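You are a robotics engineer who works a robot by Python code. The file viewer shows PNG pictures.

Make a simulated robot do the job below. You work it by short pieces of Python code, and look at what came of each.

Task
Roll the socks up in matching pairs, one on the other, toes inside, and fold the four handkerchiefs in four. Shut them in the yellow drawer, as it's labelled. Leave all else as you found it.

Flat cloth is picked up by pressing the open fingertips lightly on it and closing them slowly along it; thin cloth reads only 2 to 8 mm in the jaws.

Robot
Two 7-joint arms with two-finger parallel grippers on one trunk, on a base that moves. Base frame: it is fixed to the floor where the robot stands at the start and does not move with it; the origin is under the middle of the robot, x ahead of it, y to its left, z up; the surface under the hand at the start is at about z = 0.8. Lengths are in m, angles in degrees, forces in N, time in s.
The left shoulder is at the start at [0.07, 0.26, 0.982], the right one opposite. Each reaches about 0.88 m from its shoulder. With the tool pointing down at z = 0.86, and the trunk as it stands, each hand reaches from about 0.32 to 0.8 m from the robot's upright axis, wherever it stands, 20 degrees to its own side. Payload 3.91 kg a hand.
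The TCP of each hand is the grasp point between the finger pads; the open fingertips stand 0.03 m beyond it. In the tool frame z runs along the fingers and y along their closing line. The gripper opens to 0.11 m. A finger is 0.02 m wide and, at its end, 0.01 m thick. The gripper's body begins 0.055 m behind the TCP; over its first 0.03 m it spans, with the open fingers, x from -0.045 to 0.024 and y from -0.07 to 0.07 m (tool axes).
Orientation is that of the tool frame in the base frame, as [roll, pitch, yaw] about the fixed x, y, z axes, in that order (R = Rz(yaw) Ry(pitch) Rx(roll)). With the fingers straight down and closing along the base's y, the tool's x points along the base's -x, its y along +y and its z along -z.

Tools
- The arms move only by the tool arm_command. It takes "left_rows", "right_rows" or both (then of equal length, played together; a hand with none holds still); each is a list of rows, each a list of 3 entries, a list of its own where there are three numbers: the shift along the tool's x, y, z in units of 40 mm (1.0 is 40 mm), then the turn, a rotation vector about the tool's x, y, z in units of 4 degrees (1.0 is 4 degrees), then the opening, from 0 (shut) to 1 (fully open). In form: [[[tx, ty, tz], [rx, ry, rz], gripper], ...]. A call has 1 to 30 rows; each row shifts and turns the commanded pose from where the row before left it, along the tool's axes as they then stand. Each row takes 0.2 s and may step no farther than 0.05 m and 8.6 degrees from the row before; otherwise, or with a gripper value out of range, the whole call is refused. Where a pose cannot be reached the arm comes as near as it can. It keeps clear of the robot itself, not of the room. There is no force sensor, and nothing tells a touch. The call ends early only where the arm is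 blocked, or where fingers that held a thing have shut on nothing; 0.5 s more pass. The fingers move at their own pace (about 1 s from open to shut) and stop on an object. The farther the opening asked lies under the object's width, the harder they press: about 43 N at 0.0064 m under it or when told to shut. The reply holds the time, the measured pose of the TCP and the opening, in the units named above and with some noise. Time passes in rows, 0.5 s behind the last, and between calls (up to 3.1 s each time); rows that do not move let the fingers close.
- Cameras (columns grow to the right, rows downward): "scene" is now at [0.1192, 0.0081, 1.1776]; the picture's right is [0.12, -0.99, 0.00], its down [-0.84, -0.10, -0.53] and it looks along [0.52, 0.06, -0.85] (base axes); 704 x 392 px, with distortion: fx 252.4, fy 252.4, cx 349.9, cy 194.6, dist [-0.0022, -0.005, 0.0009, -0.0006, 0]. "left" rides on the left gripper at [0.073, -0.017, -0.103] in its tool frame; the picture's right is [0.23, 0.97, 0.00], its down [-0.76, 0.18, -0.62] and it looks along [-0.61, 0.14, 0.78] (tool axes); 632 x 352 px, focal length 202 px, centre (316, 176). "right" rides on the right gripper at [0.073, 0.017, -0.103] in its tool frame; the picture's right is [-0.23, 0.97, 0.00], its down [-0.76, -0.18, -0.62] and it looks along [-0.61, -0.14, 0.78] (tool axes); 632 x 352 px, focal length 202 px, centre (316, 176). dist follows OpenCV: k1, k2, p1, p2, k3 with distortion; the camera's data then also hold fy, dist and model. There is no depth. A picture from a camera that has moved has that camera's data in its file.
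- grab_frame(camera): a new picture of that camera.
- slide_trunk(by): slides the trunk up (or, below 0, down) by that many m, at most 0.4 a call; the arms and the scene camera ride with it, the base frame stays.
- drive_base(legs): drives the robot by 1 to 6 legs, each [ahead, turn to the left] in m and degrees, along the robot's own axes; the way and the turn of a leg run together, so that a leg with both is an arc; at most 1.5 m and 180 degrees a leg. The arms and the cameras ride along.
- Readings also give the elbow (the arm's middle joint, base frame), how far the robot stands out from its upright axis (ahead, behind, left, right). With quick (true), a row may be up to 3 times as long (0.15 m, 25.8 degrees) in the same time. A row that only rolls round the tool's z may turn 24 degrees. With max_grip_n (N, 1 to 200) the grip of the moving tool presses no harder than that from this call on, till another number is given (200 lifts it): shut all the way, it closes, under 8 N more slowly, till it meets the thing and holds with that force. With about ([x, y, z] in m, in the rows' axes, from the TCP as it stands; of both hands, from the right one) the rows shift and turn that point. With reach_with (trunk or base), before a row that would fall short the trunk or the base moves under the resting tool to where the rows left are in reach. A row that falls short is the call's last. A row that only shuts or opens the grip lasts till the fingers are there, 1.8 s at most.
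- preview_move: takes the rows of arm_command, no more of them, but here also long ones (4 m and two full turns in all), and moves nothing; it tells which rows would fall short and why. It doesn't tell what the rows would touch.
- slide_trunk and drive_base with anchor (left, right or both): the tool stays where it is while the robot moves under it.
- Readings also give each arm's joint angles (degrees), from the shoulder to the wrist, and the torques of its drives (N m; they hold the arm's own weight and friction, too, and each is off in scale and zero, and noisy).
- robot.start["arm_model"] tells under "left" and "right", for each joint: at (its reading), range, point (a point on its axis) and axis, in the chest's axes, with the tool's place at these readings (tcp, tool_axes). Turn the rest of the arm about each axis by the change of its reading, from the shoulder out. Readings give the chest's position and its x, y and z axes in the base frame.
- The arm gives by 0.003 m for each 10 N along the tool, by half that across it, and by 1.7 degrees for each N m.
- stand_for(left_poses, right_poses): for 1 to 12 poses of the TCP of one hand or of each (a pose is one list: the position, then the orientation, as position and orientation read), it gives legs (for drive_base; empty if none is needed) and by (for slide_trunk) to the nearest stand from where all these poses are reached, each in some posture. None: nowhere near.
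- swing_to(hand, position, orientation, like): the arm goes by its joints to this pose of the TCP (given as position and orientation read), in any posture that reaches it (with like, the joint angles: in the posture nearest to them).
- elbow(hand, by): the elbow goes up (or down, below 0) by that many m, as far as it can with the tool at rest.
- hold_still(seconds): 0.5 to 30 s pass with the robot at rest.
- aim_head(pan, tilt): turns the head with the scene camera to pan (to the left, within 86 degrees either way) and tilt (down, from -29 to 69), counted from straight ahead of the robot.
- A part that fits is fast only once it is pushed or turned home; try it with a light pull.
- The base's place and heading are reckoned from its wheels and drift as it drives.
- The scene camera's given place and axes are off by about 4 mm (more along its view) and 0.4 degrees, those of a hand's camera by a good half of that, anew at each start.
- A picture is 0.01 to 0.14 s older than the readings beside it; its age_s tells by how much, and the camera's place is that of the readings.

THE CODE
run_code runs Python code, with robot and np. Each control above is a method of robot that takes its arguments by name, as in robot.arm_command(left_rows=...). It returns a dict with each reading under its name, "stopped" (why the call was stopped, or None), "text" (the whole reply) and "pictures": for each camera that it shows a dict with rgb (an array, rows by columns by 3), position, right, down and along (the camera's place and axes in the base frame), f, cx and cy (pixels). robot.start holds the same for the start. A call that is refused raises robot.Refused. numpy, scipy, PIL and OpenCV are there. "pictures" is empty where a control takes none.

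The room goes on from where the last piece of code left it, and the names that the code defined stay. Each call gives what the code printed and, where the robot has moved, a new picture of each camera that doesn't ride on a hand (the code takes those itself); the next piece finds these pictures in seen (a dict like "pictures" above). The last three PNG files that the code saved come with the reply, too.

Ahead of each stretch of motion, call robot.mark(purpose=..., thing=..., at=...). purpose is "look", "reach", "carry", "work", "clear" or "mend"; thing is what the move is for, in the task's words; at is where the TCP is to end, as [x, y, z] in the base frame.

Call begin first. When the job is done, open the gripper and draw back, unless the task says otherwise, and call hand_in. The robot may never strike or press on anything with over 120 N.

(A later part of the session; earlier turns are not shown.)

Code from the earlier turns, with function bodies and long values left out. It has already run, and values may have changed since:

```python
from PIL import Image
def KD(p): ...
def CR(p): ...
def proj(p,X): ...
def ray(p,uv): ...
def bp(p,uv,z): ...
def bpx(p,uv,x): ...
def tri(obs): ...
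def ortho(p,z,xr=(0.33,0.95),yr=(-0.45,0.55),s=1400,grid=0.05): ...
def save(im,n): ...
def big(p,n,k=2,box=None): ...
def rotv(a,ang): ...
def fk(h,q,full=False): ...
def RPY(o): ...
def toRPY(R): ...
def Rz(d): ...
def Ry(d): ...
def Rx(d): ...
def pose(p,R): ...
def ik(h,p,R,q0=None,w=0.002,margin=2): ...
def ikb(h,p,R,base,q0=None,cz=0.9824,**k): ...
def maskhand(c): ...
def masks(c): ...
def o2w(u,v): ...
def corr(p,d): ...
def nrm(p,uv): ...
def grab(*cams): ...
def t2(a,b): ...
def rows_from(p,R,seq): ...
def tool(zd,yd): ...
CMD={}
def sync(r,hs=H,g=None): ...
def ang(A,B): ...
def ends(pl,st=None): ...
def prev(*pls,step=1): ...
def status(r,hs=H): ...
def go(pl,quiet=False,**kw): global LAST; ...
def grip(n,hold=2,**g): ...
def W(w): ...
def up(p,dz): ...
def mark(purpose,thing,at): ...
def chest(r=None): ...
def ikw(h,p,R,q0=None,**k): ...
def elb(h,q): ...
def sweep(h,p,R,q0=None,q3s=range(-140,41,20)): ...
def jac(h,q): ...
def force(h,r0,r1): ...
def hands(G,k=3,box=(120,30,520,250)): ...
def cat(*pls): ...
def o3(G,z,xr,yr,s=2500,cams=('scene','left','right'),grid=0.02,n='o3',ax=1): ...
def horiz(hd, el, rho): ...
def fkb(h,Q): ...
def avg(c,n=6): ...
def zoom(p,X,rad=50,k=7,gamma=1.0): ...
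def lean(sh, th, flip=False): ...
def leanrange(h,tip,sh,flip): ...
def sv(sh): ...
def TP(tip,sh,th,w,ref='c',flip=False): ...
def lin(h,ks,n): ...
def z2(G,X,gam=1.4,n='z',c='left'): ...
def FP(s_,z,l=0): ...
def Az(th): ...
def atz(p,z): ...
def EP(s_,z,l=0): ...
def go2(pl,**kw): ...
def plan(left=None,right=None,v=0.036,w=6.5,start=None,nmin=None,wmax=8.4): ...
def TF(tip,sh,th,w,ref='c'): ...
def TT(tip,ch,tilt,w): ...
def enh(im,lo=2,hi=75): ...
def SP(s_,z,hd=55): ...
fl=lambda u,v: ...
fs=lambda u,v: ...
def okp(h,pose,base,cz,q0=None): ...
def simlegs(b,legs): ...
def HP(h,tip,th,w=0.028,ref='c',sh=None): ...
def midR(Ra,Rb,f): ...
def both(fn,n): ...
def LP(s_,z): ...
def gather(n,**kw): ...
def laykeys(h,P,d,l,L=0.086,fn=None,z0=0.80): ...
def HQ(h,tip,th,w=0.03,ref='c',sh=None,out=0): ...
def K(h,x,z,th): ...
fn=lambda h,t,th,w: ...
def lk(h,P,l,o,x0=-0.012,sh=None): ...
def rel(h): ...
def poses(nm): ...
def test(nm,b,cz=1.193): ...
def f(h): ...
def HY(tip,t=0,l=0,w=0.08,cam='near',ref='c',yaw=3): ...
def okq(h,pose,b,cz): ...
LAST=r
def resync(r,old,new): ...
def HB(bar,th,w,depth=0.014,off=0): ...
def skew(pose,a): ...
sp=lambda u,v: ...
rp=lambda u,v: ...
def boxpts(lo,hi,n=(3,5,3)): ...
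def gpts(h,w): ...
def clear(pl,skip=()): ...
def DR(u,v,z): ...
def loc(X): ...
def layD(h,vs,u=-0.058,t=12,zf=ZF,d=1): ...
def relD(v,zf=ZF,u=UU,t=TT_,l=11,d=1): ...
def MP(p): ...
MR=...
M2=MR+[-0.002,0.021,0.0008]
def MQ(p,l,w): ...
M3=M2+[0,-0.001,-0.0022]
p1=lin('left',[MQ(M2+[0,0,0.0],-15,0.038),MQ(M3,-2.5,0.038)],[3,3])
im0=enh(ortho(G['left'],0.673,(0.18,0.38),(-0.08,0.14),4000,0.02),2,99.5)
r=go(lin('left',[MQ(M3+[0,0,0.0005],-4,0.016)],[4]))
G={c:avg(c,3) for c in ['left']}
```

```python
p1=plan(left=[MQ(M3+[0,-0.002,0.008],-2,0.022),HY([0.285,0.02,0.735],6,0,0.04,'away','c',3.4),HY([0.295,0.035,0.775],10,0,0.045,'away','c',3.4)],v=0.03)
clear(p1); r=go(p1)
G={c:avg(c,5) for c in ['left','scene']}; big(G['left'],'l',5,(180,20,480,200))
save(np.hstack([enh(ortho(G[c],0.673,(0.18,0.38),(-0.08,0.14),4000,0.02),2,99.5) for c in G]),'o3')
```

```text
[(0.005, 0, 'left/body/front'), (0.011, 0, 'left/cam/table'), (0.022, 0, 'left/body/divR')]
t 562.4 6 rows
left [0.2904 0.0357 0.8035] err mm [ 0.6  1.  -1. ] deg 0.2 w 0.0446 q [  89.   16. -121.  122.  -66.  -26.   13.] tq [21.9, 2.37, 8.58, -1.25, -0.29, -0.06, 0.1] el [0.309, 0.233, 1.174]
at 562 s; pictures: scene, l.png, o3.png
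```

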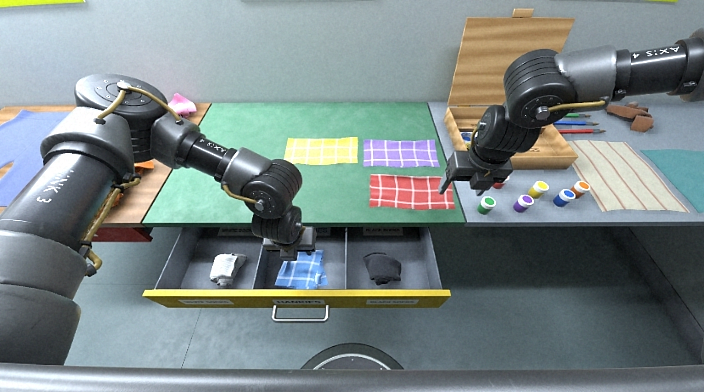

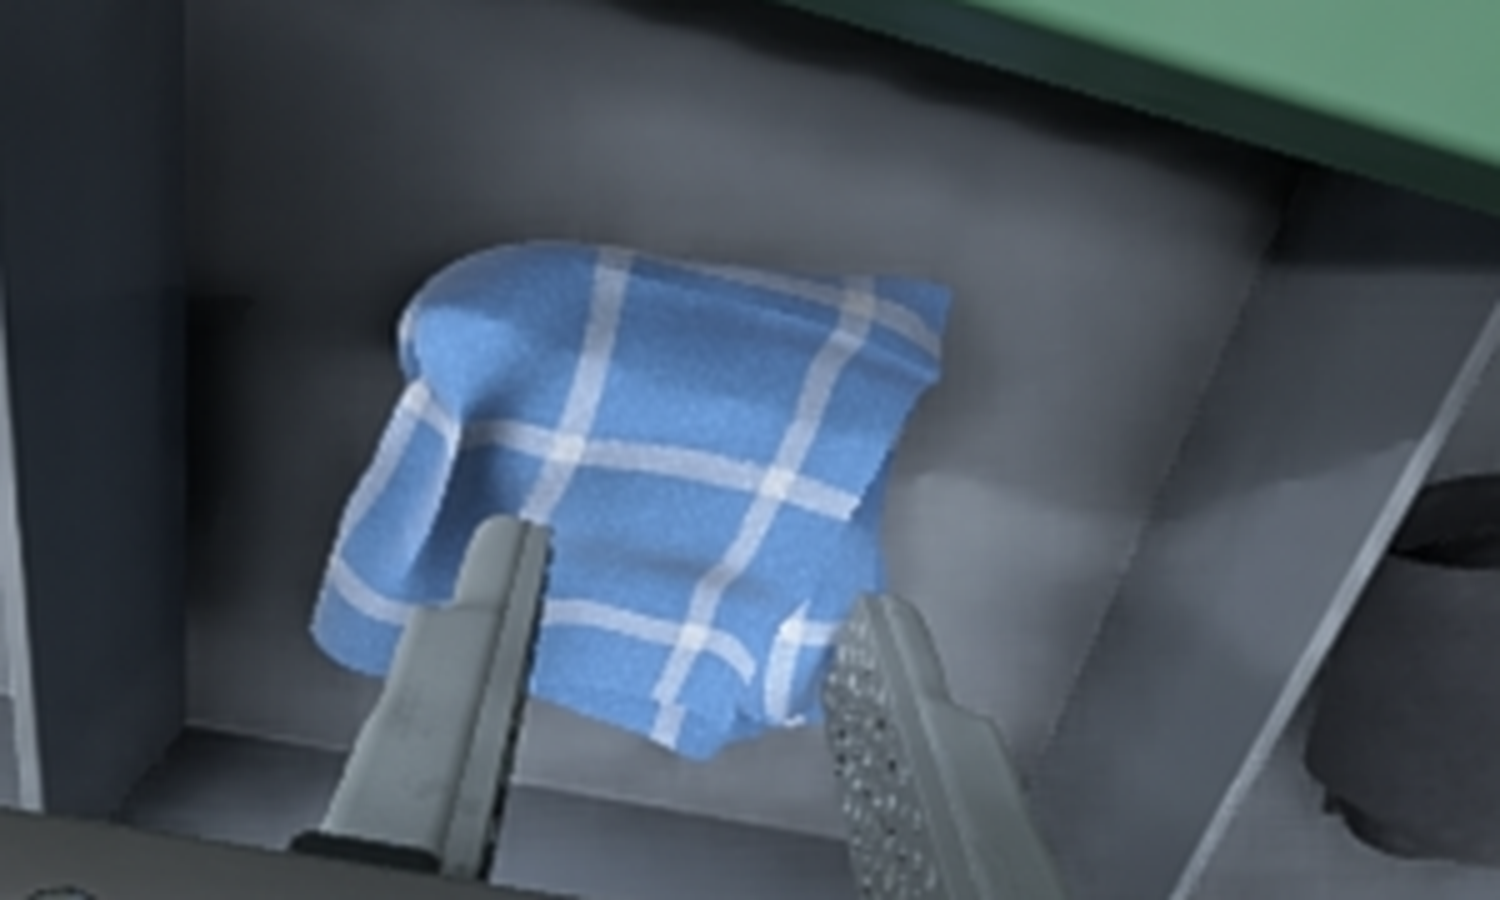

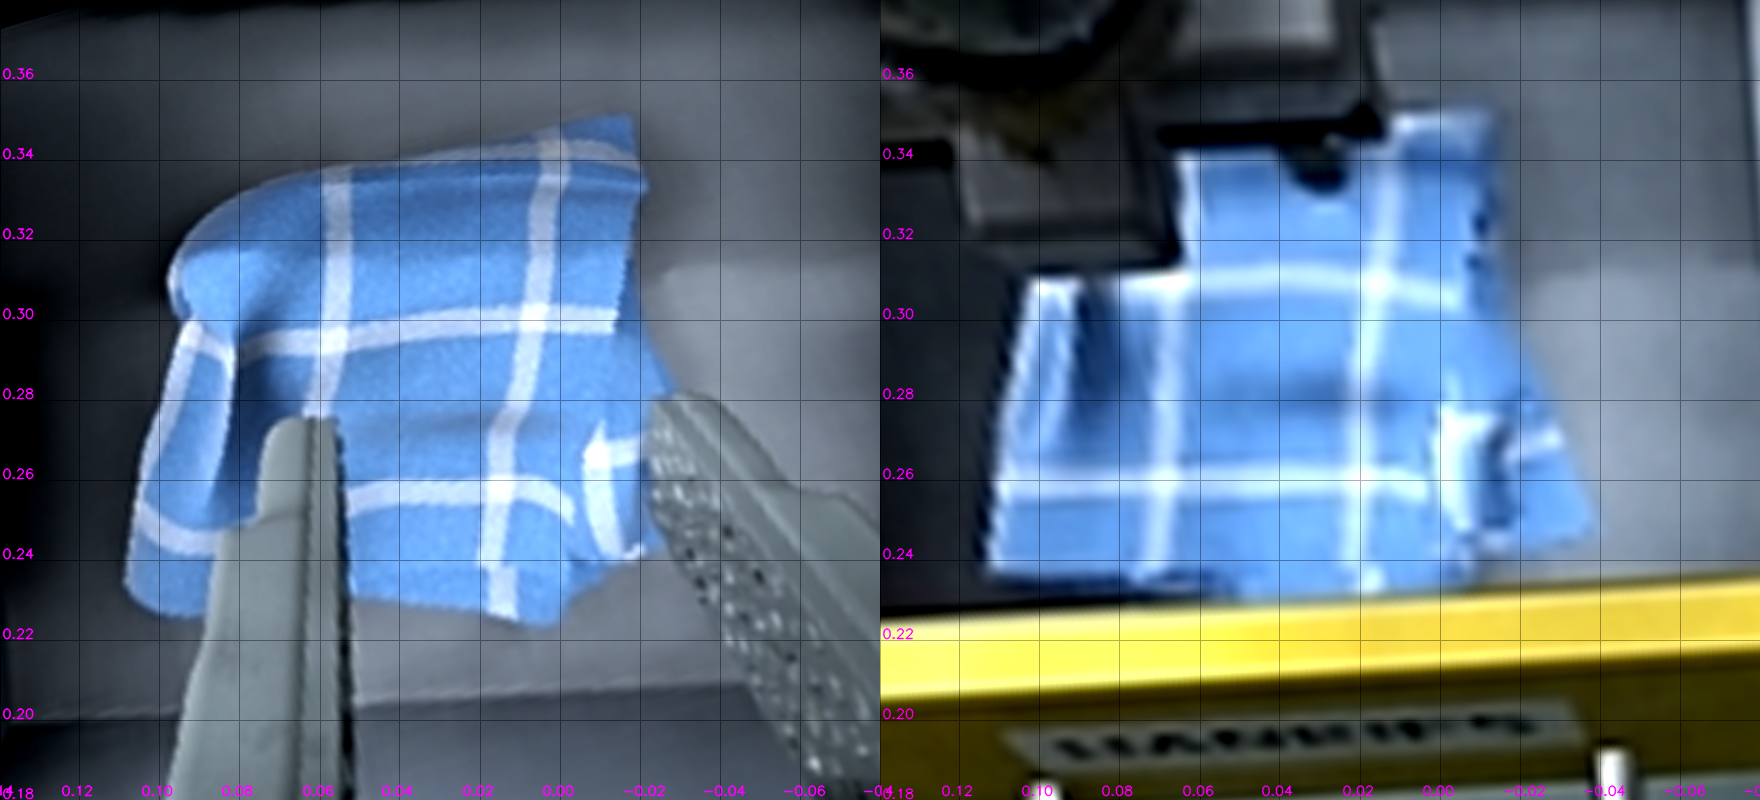

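```python
BR=np.array([0.284,0.073,0.676])
p1=plan(left=[HY(up(BR,0.04),11,2,0.044,'away','R',0),HY(BR,11,2,0.044,'away','R',0)],nmin=[3,3])
prev(p1); clear(p1)
mark('mend','blue handkerchief',p1['left'][-1][0]); go(p1)
G=grab('left'); im0=G['left']['rgb']
save(np.array(Image.fromarray(im0[:250,100:540]).resize((1320,750),Image.LANCZOS)),'l')
```

```text
7 rows: every row is in reach
[(0.008, 6, 'left/fing/divL'), (0.011, 6, 'left/body/divL'), (0.02, 6, 'left/body/front'), (0.022, 6, 'left/cam/table')]
t 564.0 7 rows
left [0.2794 0.0973 0.704 ] err mm [ 1.1  1.3 -0.7] deg 0.2 w 0.0446 q [  76.   28. -126.  113.  -48.  -37.  -16.] tq [19.9, 4.06, 7.19, -0.19, -0.03, -0.17, 0.12] el [0.264, 0.31, 1.095]
at 564 s; pictures: scene, l.png
```

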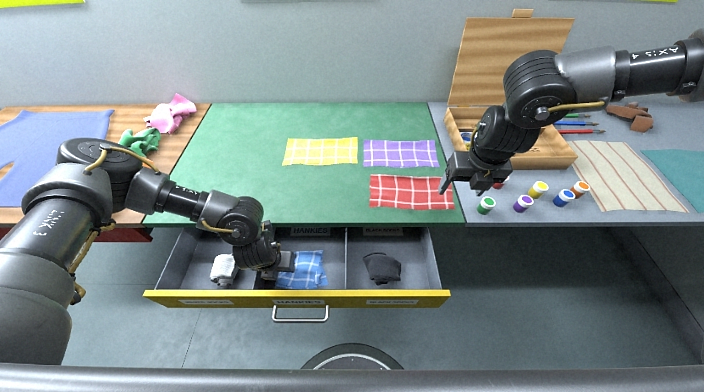

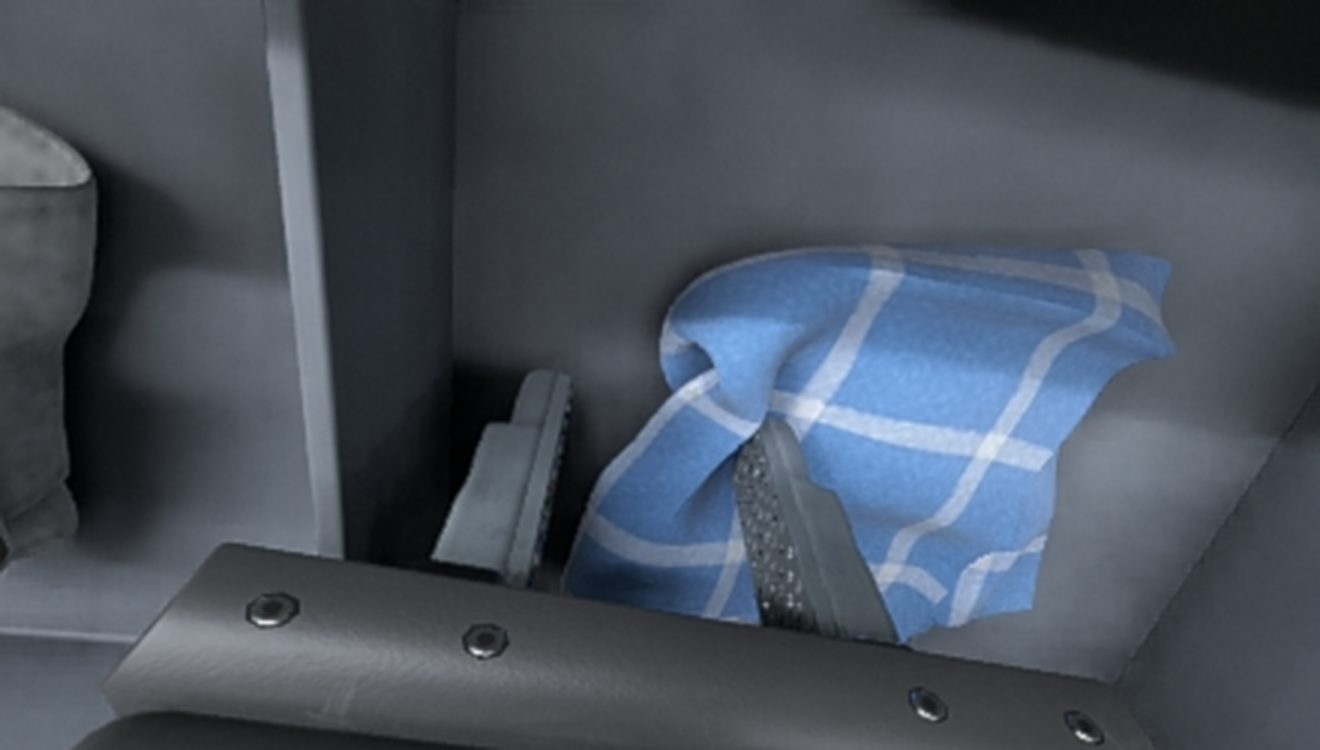

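```python
BC=np.array([0.284,0.086,0.6755])
go(lin('left',[HY(BC,11,2,0.0,'away','c',0),HY(up(BC,0.001),11,2,0.0,'away','c',0)],[4,1]))
p1=plan(left=[HY(BC+[0,-0.015,0.05],11,2,0,'away',yaw=0),HY(BC+[0,-0.03,0.12],11,1,0,'away',yaw=1),HY([0.30,0.05,0.90],10,0,0,'away',yaw=2),HY([0.38,0.04,0.935],8,0,0,'away',yaw=2),HY([0.47,0.02,0.925],5,0,0,'away',yaw=2)],v=0.036)
prev(p1); clear(p1)
if LAST['left_width']>0.003:
    mark('mend','blue handkerchief',p1['left'][-1][0]); go(p1)
G=grab(); big(G['left'],'l',3,(150,20,480,230)); save(np.hstack([zoom(G['right'],[0.47,0.02,0.87],60,8),zoom(G['scene'],[0.47,0.02,0.87],40,12)]),'r')
```

```text
t 565.4 5 rows
left [0.2785 0.0886 0.7061] err mm [0.2 1.6 0.2] deg 0.2 w 0.0033 q [  76.   27. -125.  113.  -50.  -37.  -14.] tq [18.76, 3.16, 6.47, -1.02, -0.13, -0.14, 0.07] el [0.269, 0.302, 1.094]
13 rows: every row is in reach
[(0.022, 0, 'left/body/front'), (0.028, 0, 'left/body/divL')]
t 568.4 13 rows
left [0.4685 0.0214 0.9541] err mm [ 1.1  1.5 -0.8] deg 0.4 w 0.0026 q [ 106.   11. -116.   85.  -67.   14.  -17.] tq [26.42, 3.41, 9.61, -4.39, -0.09, -0.14, 0.11] el [0.305, 0.201, 1.287]
box (-100, 89, 19, 209) k 8
box (270, 138, 350, 218) k 12
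at 569 s; pictures: scene, l.png, r.png
```

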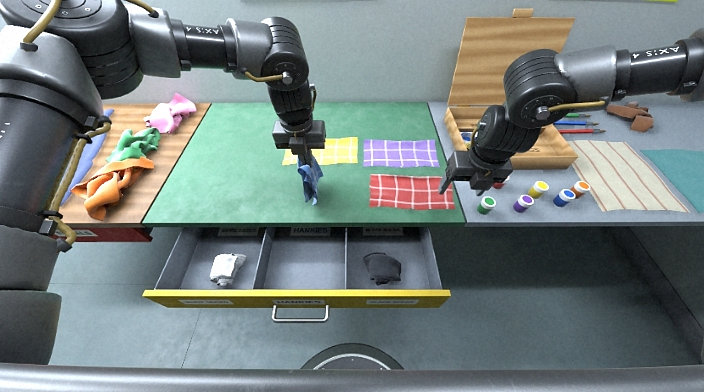

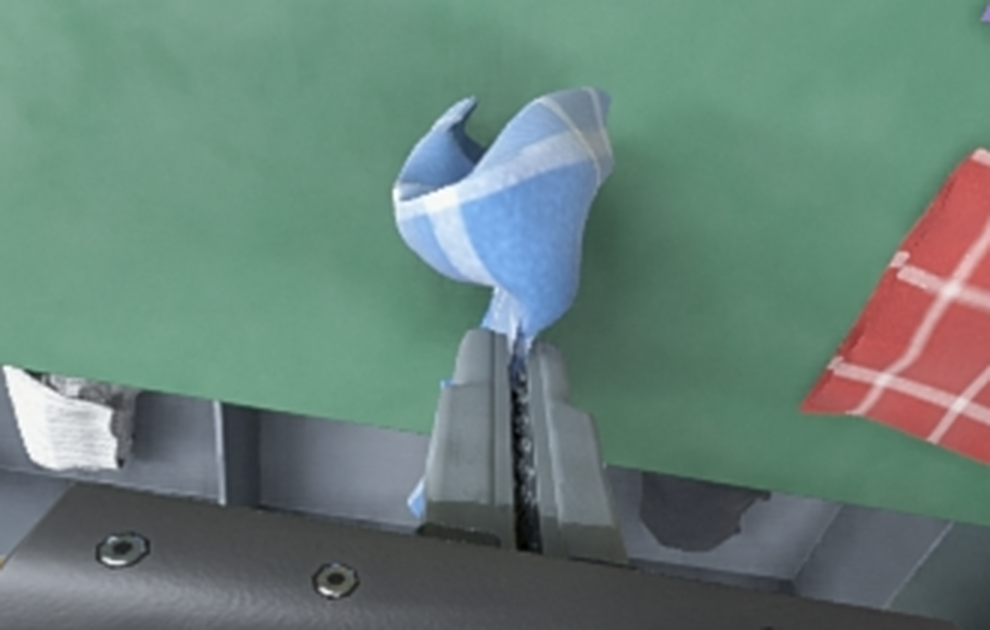

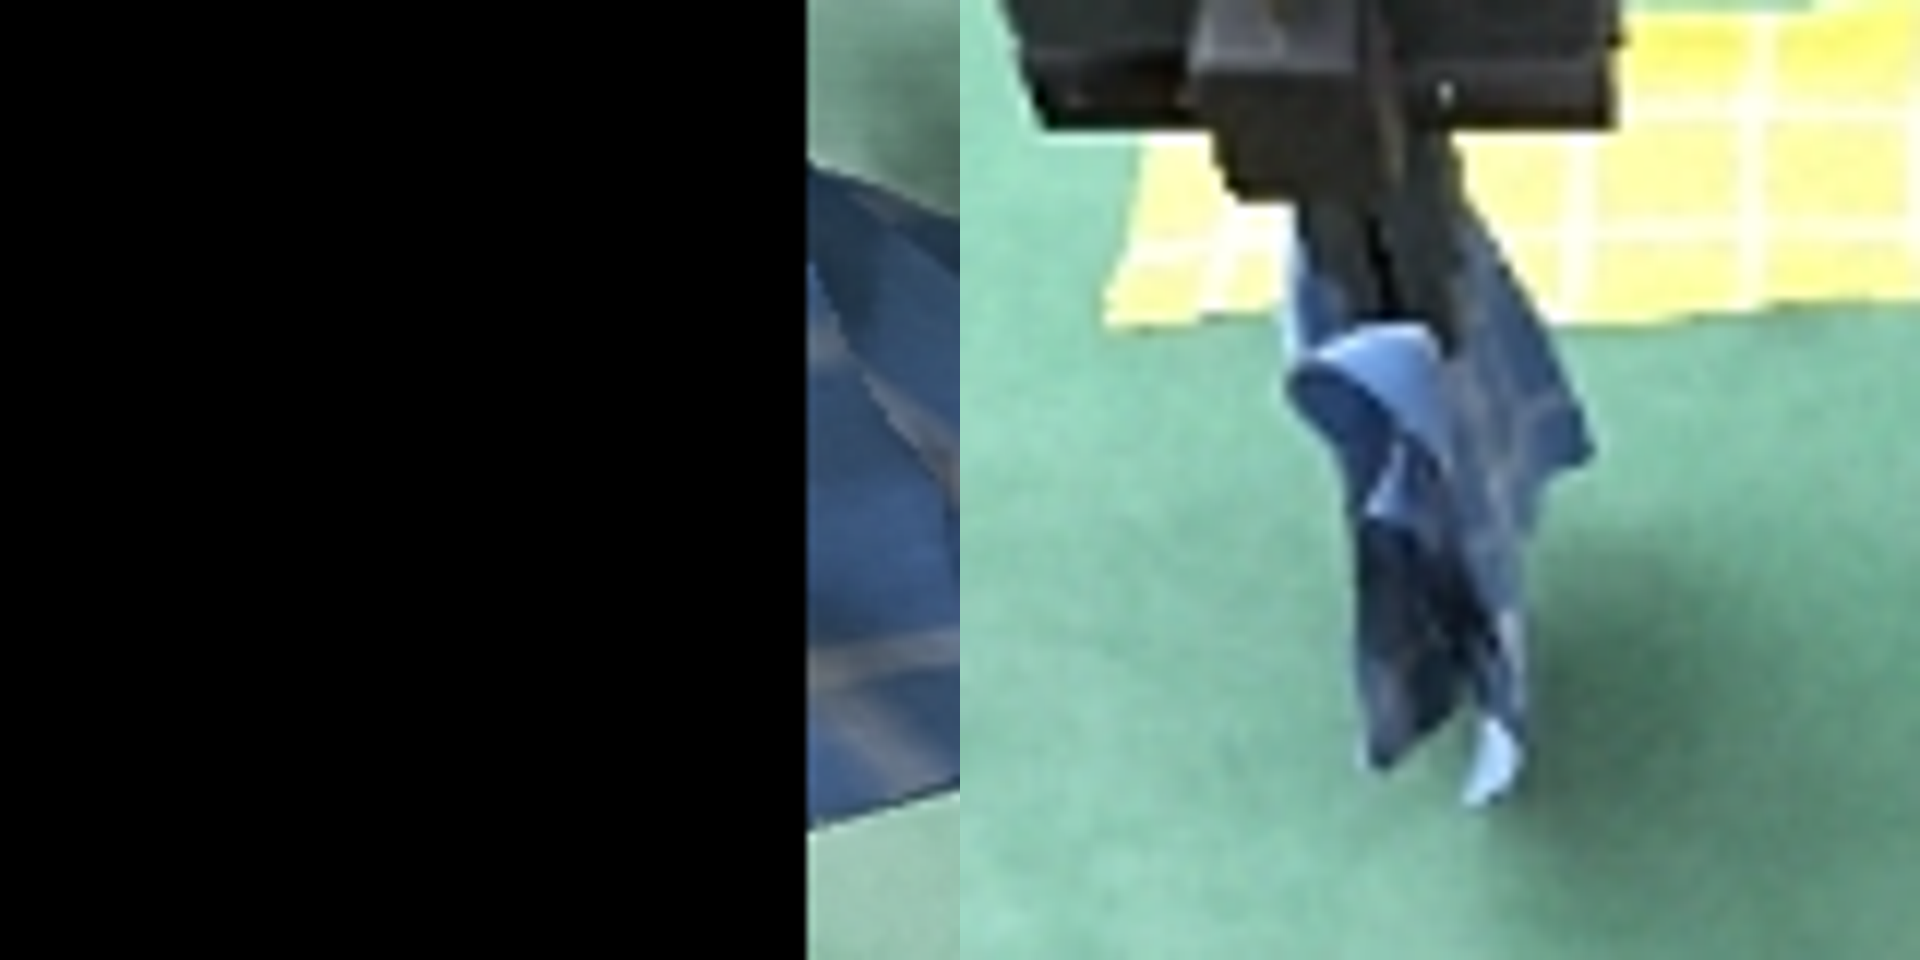

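```python
X=0.47
p1=plan(left=[HY([X,0.06,0.908],5,8,0,'away',yaw=2),HY([X,0.12,0.878],4,16,0,'away',yaw=2),HY([X,0.16,0.846],3,24,0,'away',yaw=2),HY([X,0.186,0.814],2,28,0,'away',yaw=2)],v=0.024)
p2=plan(left=[HY([X,0.186,0.816],2,22,0.018,'away','R',2),HY([X,0.188,0.818],2,8,0.04,'away','R',2),HY([X,0.20,0.85],2,3,0.045,'away','R',2),HY([X+0.01,0.17,0.89],2,0,0.045,'away','c',2)],start=ends(p1),nmin=[2,2,2,2])
t=prev(p1,p2)
mark('mend','blue handkerchief',p1['left'][-1][0]); go(cat(p1,p2))
G={c:avg(c,5) for c in ['left','scene']}; big(G['left'],'l',4,(180,20,520,220))
save(np.hstack([ortho(G[c],0.7995,(0.38,0.58),(0.02,0.26),3500,0.02) for c in G]),'o3')
```

```text
20 rows: every row is in reach
t 573.7 20 rows
left [0.4799 0.1721 0.9193] err mm [ 0.9  2.1 -0.7] deg 0.1 w 0.0446 q [ 104.   25. -123.   81.  -64.   15.  -35.] tq [26.06, 1.5, 9.0, -4.5, -0.03, 0.11, 0.05] el [0.281, 0.293, 1.267]
at 574 s; pictures: scene, l.png, o3.png
```

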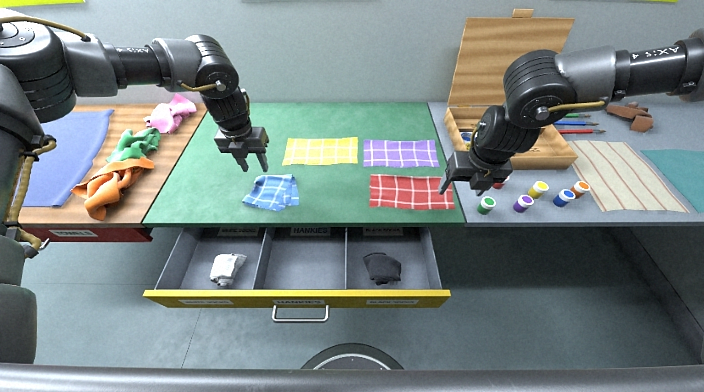

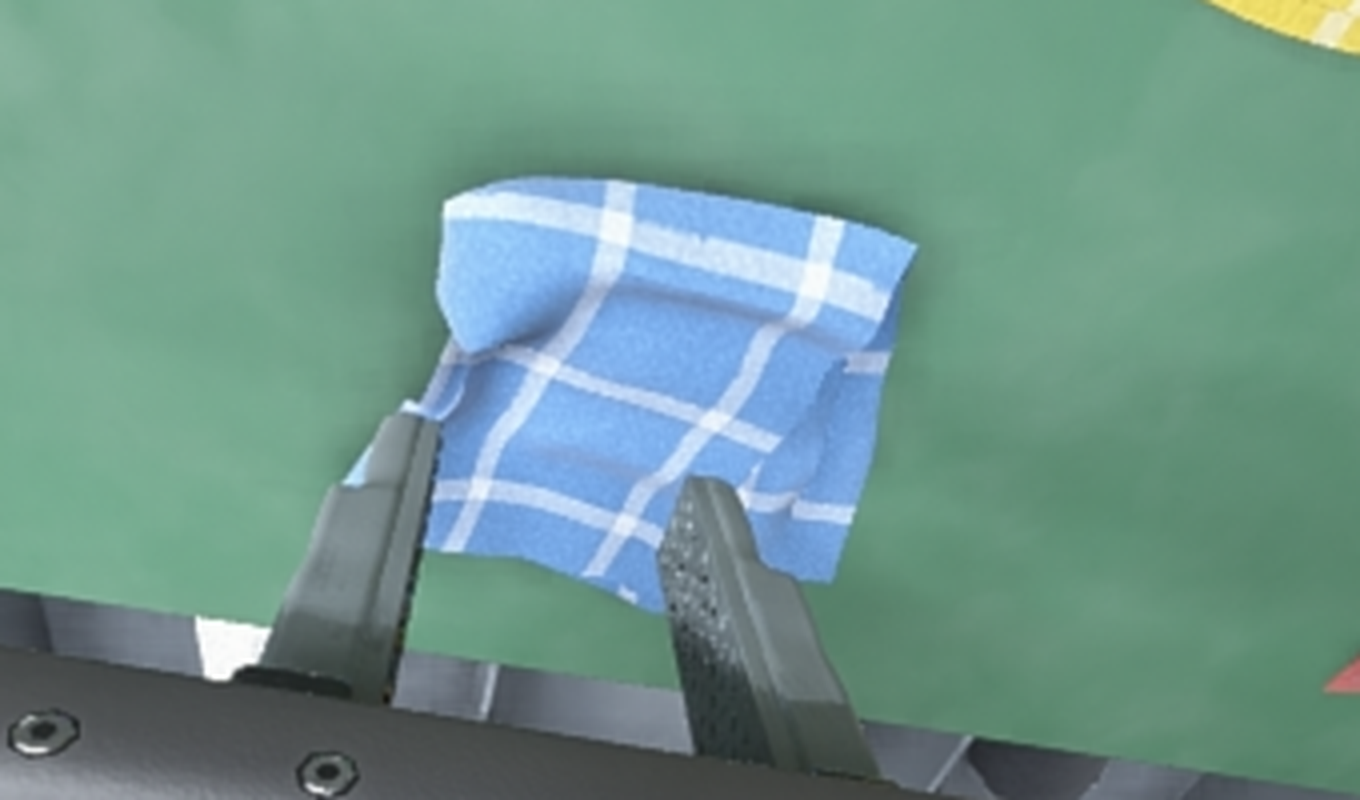

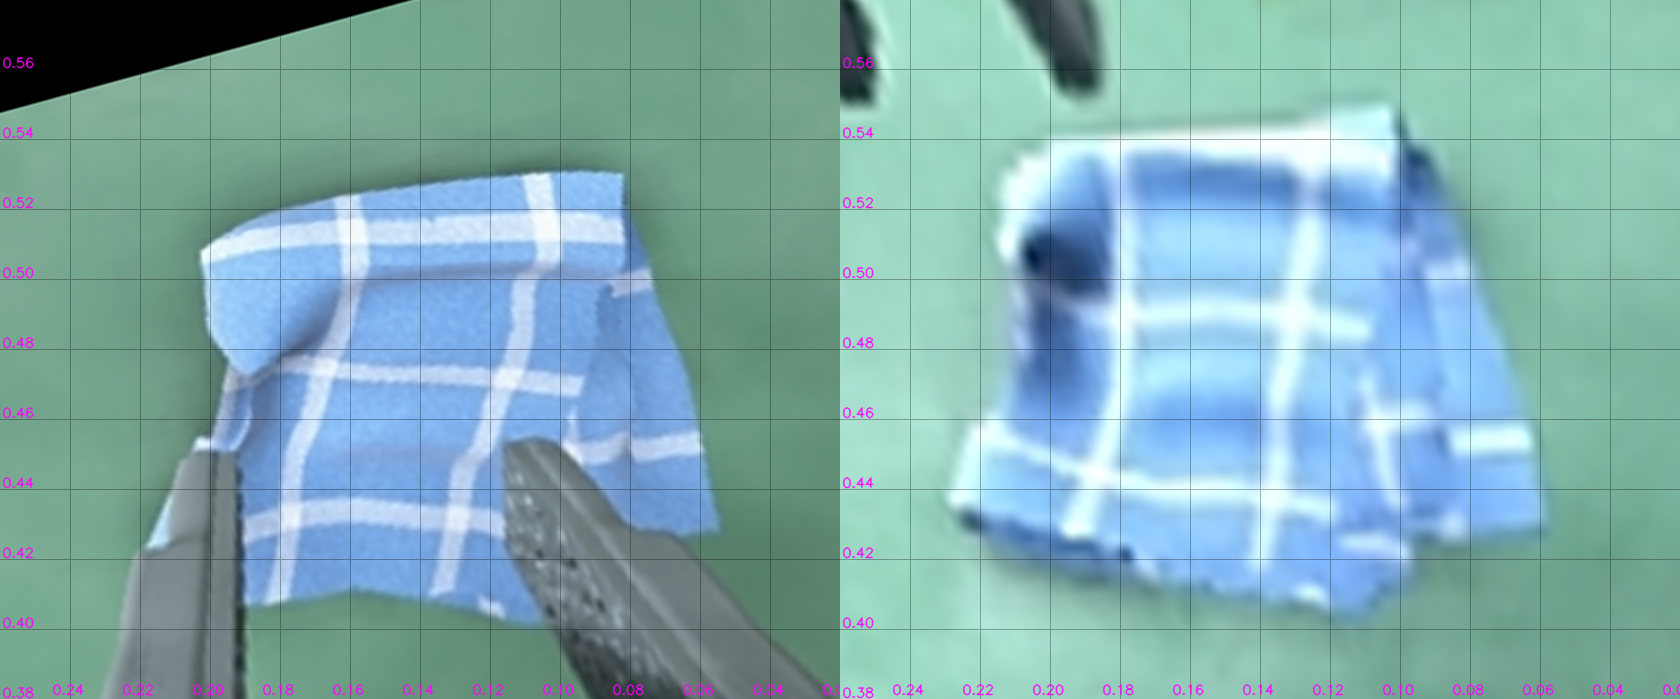

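```python
def HZ(tip,psi,th=0,o=0,w=0,ref='c'):
    R=Rz(psi)@Ry(th)@Rx(-o)@lean(0,0); yv=Rz(psi)@Ry(th)@np.array([1.,0,0])
    c=np.array(tip,float)+{'c':0,'A':.5,'B':-.5}[ref]*w*yv
    return (c-0.03*R[:,2],R,W(w))
print(ang(HZ([0,0,0],5,0,10)[1],HQ('left',[0,0,0],0,sh=5,out=10)[1]), HZ([0,0,0],0,20,0)[1][:,2])
TB=np.array([0.518,0.112,0.8165])
p1=plan(left=[HZ([0.505,0.125,0.875],-40,0,-14,0.046),HZ(TB+[0,-0.012,0.025],2,0,-25,0.046),HZ(TB,2,0,-25,0.046)],v=0.03,w=7.5)
Gd=np.array([0.425,0.045,0]); n=sv(-117)
p2=plan(left=[HZ(TB+[-0.005,0.035,0.06],2,0,-5,0),HZ([0.50,0.19,0.96],15,0,22,0),HZ([0.52,0.26,1.06],45,0,34,0),HZ(Gd-n*0.29+[0,0,1.09],63,0,36,0)],start=ends(p1),v=0.04,w=7.5)
p3=plan(left=[HZ(Gd-n*a+[0,0,0.80+z],63,th,36,0) for a,z,th in ((0.23,0.255,-5),(0.15,0.19,-10),(0.07,0.11,-15),(0.0,0.016,-20))],start=ends(p2),v=0.035)
prev(p1,p2); prev(p1,p2,p3)
```

```text
0.0 [-0.342   0.     -0.9397]
34 rows: every row is in reach
48 rows: every row is in reach
at 574 s; pictures: scene
```

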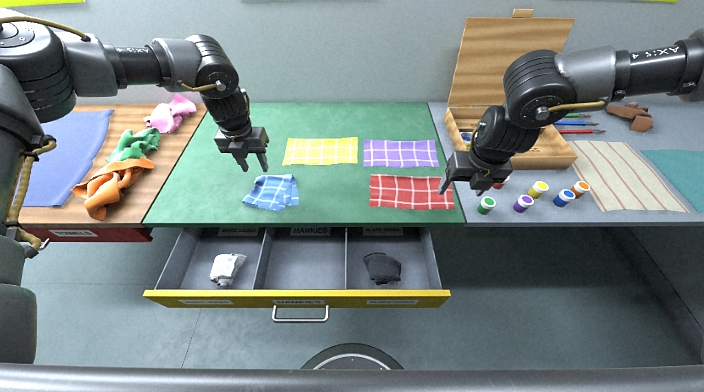

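```python
mark('mend','blue handkerchief',p1['left'][-1][0]); go(p1)
G={c:avg(c,3) for c in ['left','scene']}; big(G['left'],'l',4,(160,20,500,220)); save(zoom(G['scene'],[0.49,0.13,0.81],40,12),'r')
```

```text
t 577.8 18 rows
left [0.5196 0.1016 0.8424] err mm [ 1.2  2.3 -1.3] deg 0.2 w 0.0446 q [  89.   -9. -136.   38.  -78.   18.   47.] tq [29.35, 1.74, 2.97, -5.25, -0.66, -0.49, 0.13] el [0.317, 0.077, 1.165]
box (237, 145, 317, 225) k 12
at 578 s; pictures: scene, l.png, r.png
```

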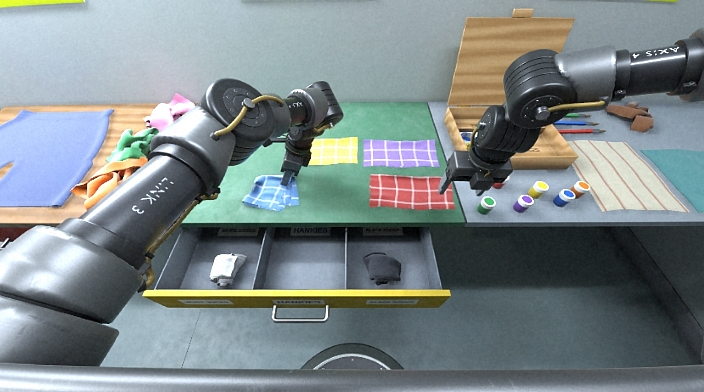

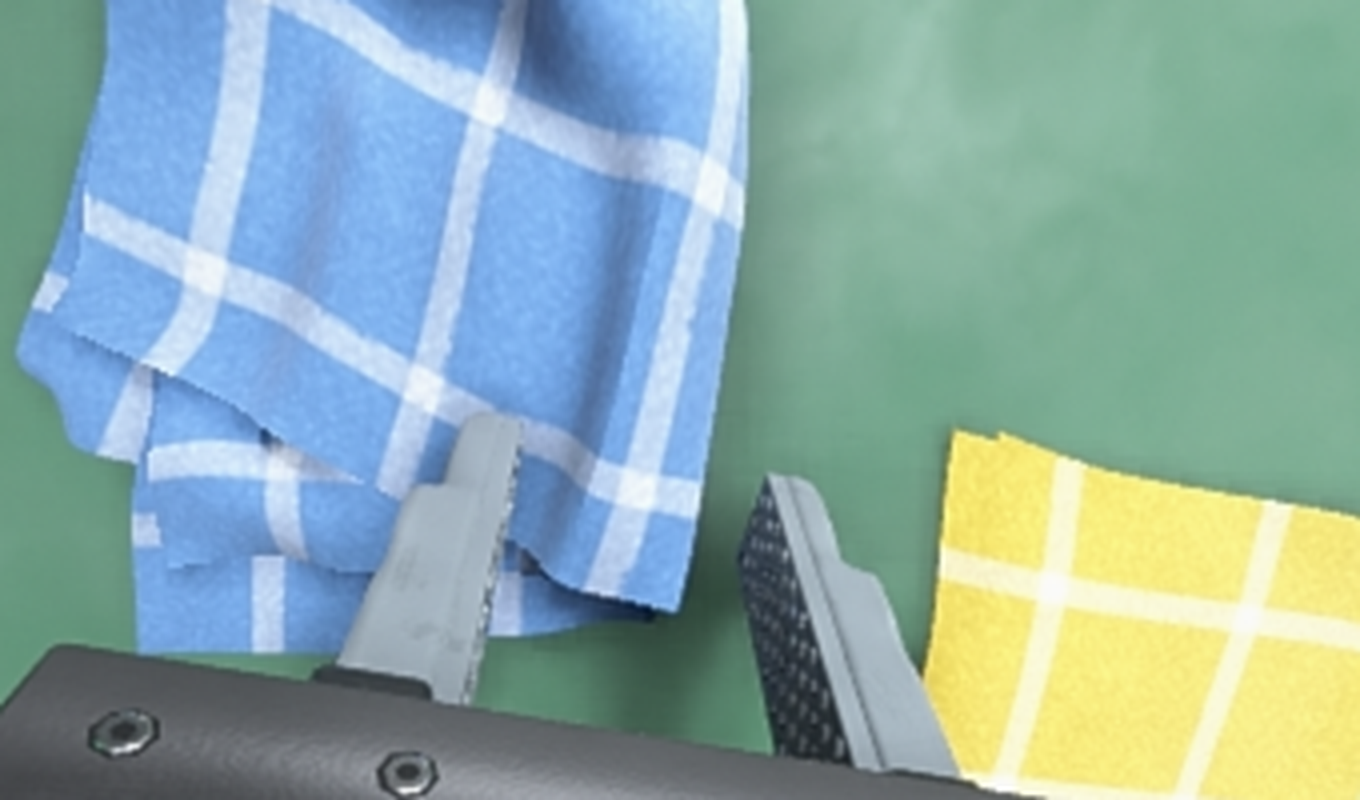

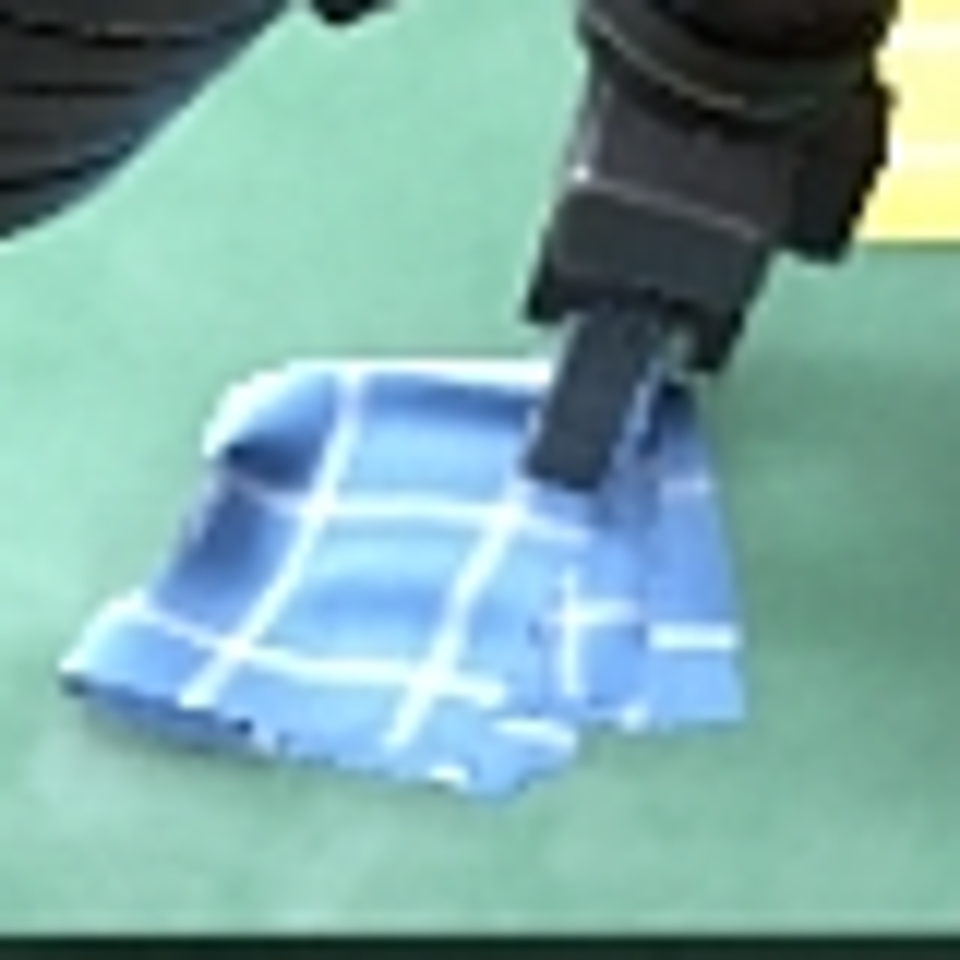

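```python
go(lin('left',[HZ(TB+[0,0,0.001],2,0,-25,0.0),HZ(TB+[0,0,0.002],2,0,-25,0.0)],[4,1]))
p2=plan(left=[HZ(TB+[-0.005,0.035,0.06],2,0,-5,0),HZ([0.50,0.19,0.96],15,0,22,0),HZ([0.52,0.26,1.06],45,0,34,0),HZ(Gd-n*0.29+[0,0,1.09],63,0,36,0)],v=0.04,w=7.5)
if LAST['left_width']>0.0012: go({'left':p2['left'][:5]})
G=grab('left','scene'); big(G['left'],'l',3,(120,0,540,260)); save(zoom(G['scene'],[0.49,0.15,0.83],40,12),'r')
```

```text
t 584.8 5 rows
left [0.5195 0.1009 0.844 ] err mm [ 1.1  1.6 -1.7] deg 0.2 w 0.0023 q [  89.   -9. -136.   39.  -78.   18.   47.] tq [28.22, 1.44, 2.35, -5.55, -0.68, -0.16, 0.06] el [0.317, 0.077, 1.166]
t 586.3 5 rows
left [0.5083 0.1634 0.9297] err mm [ 0.3  1.9 -1.2] deg 0.3 w 0.0023 q [ 100.   23. -115.   68.  -71.   19.   47.] tq [28.73, 1.14, 8.5, -4.19, -0.17, 0.23, 0.16] el [0.291, 0.278, 1.246]
box (229, 140, 309, 220) k 12
at 586 s; pictures: scene, l.png, r.png
```

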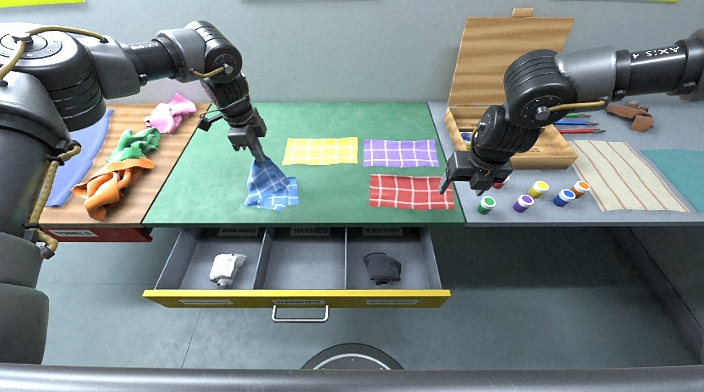

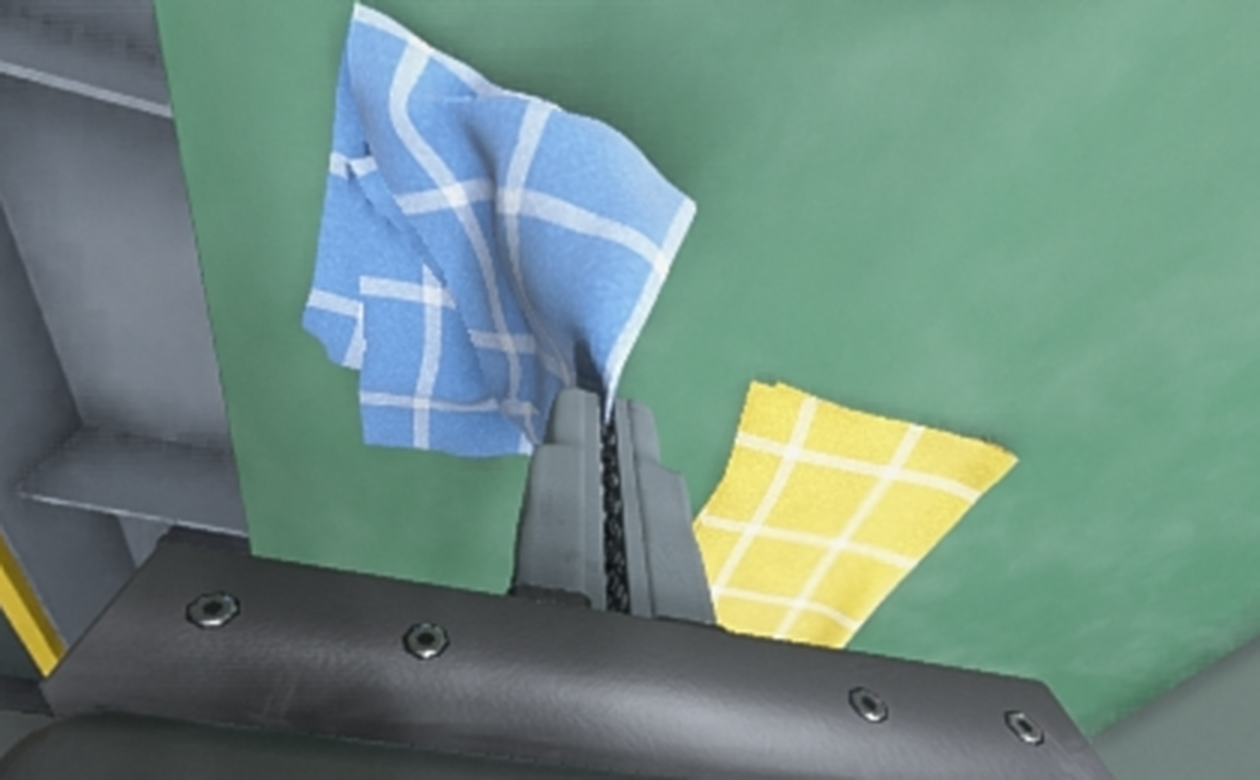

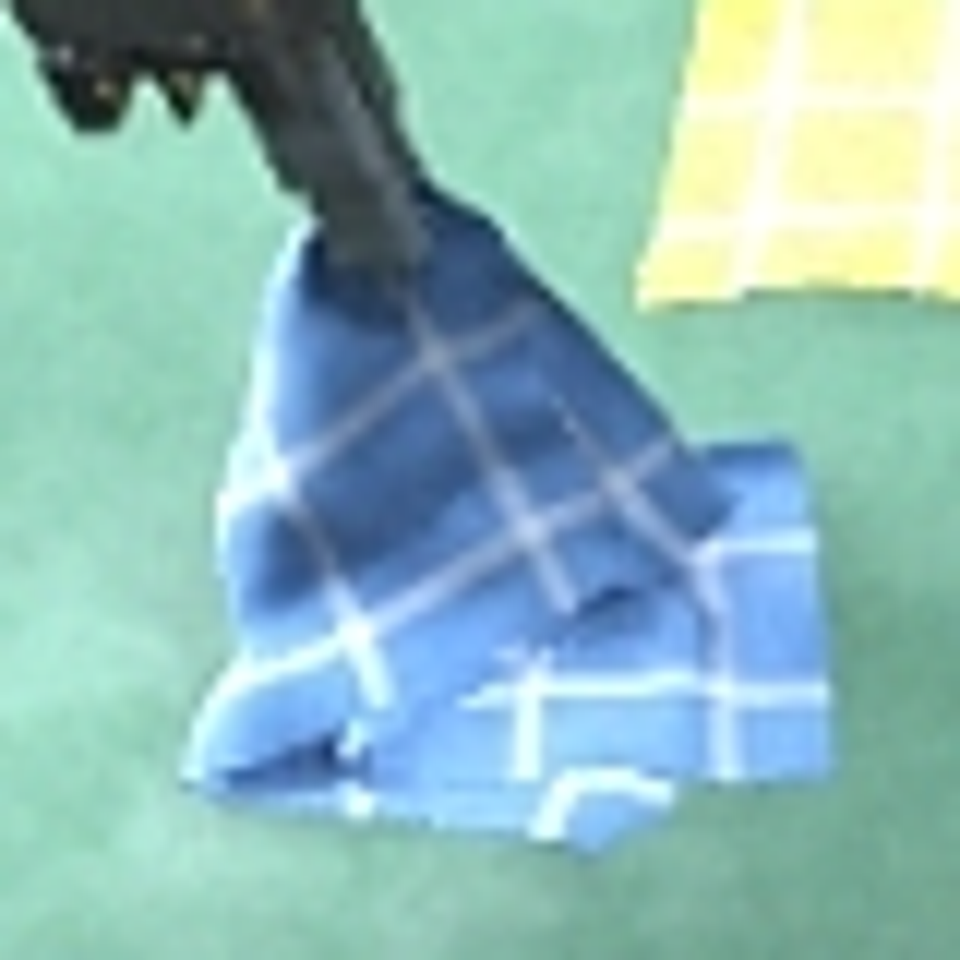

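```python
go({'left':p2['left'][5:]})
G=grab('left','scene'); big(G['left'],'l',3,(120,0,540,260)); big(G['scene'],'r',6,(170,60,330,230))
```

```text
t 589.0 11 rows
left [0.5418 0.3124 1.1129] err mm [ 0.9  1.  -1.4] deg 0.2 w 0.0023 q [109.  52. -96.  76. -65.  12.  90.] tq [23.36, -1.38, 12.01, -2.83, 0.67, 0.01, 0.16] el [0.174, 0.425, 1.276]
at 590 s; pictures: scene, l.png, r.png
```

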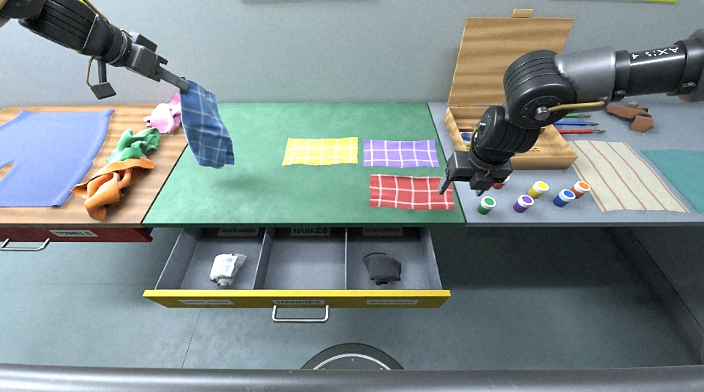

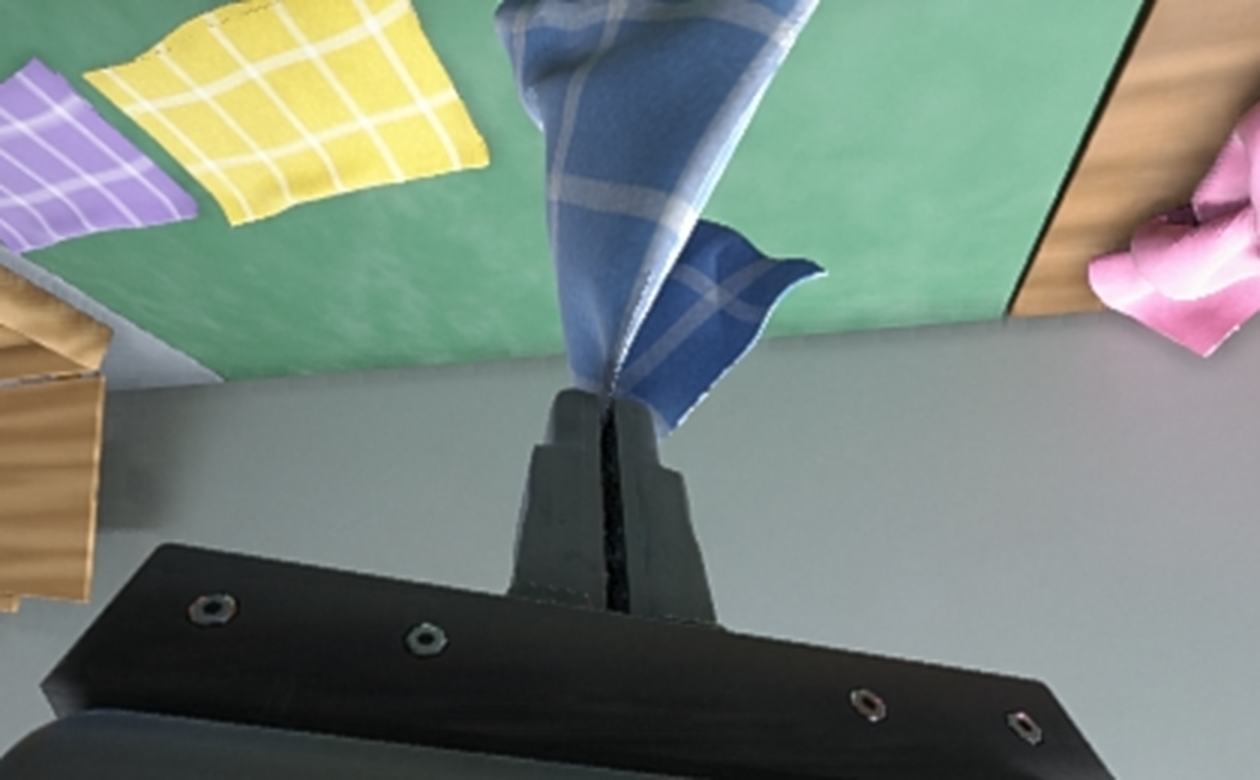

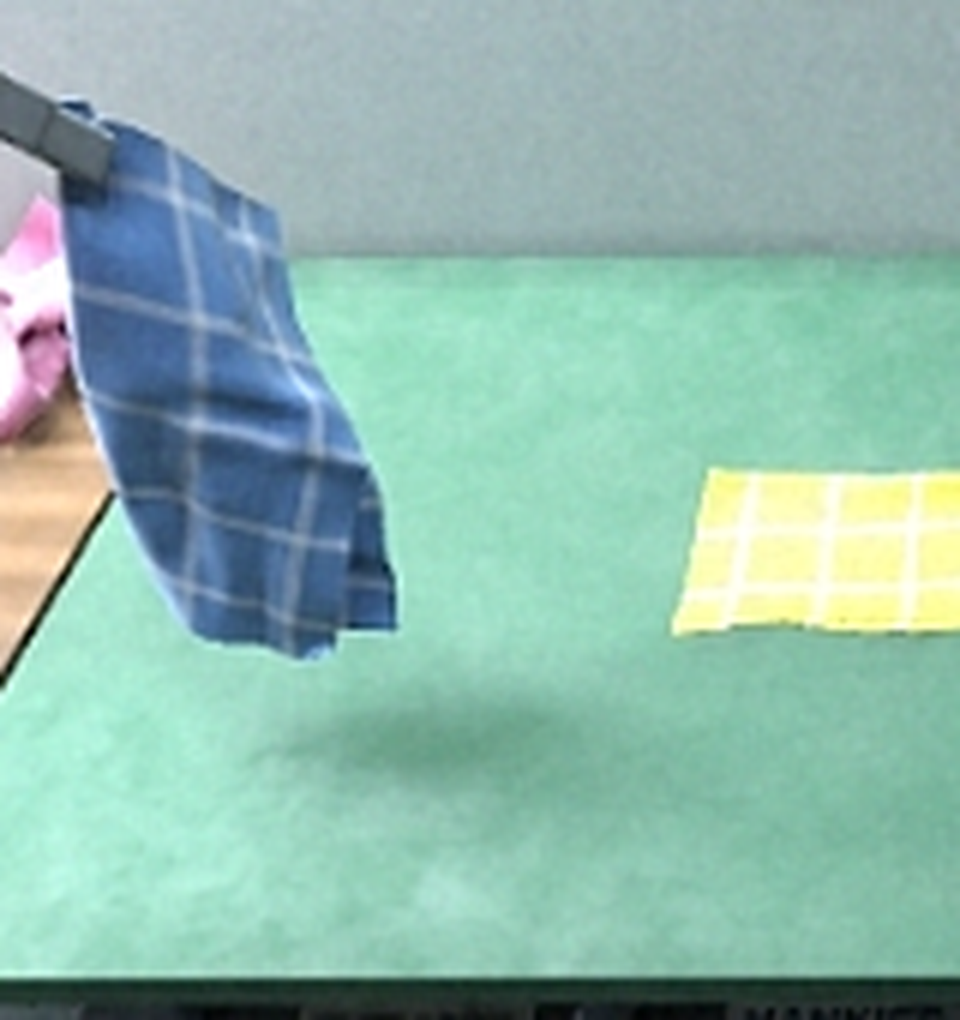

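```python
Gd=np.array([0.432,0.05,0])
p3=plan(left=[HZ(Gd-n*a+[0,0,0.80+z],63,th,36,0) for a,z,th in ((0.235,0.245,-5),(0.15,0.185,-10),(0.07,0.11,-16),(0.0,0.016,-22))],v=0.032)
prev(p3); mark('mend','blue handkerchief',p3['left'][-1][0]); go(p3)
G=grab('left','scene'); big(G['left'],'l',3,(120,0,600,260)); big(G['scene'],'r',6,(190,130,350,230))
```

```text
15 rows: every row is in reach
t 596.0 15 rows
left [0.4125 0.0517 0.8372] err mm [ 0.3  1.8 -1.3] deg 0.3 w 0.0023 q [  82.   23. -111.  115.  -68.  -58.  141.] tq [22.95, 2.63, 9.76, -1.08, -0.05, -0.67, 0.08] el [0.29, 0.276, 1.135]
at 596 s; pictures: scene, l.png, r.png
```

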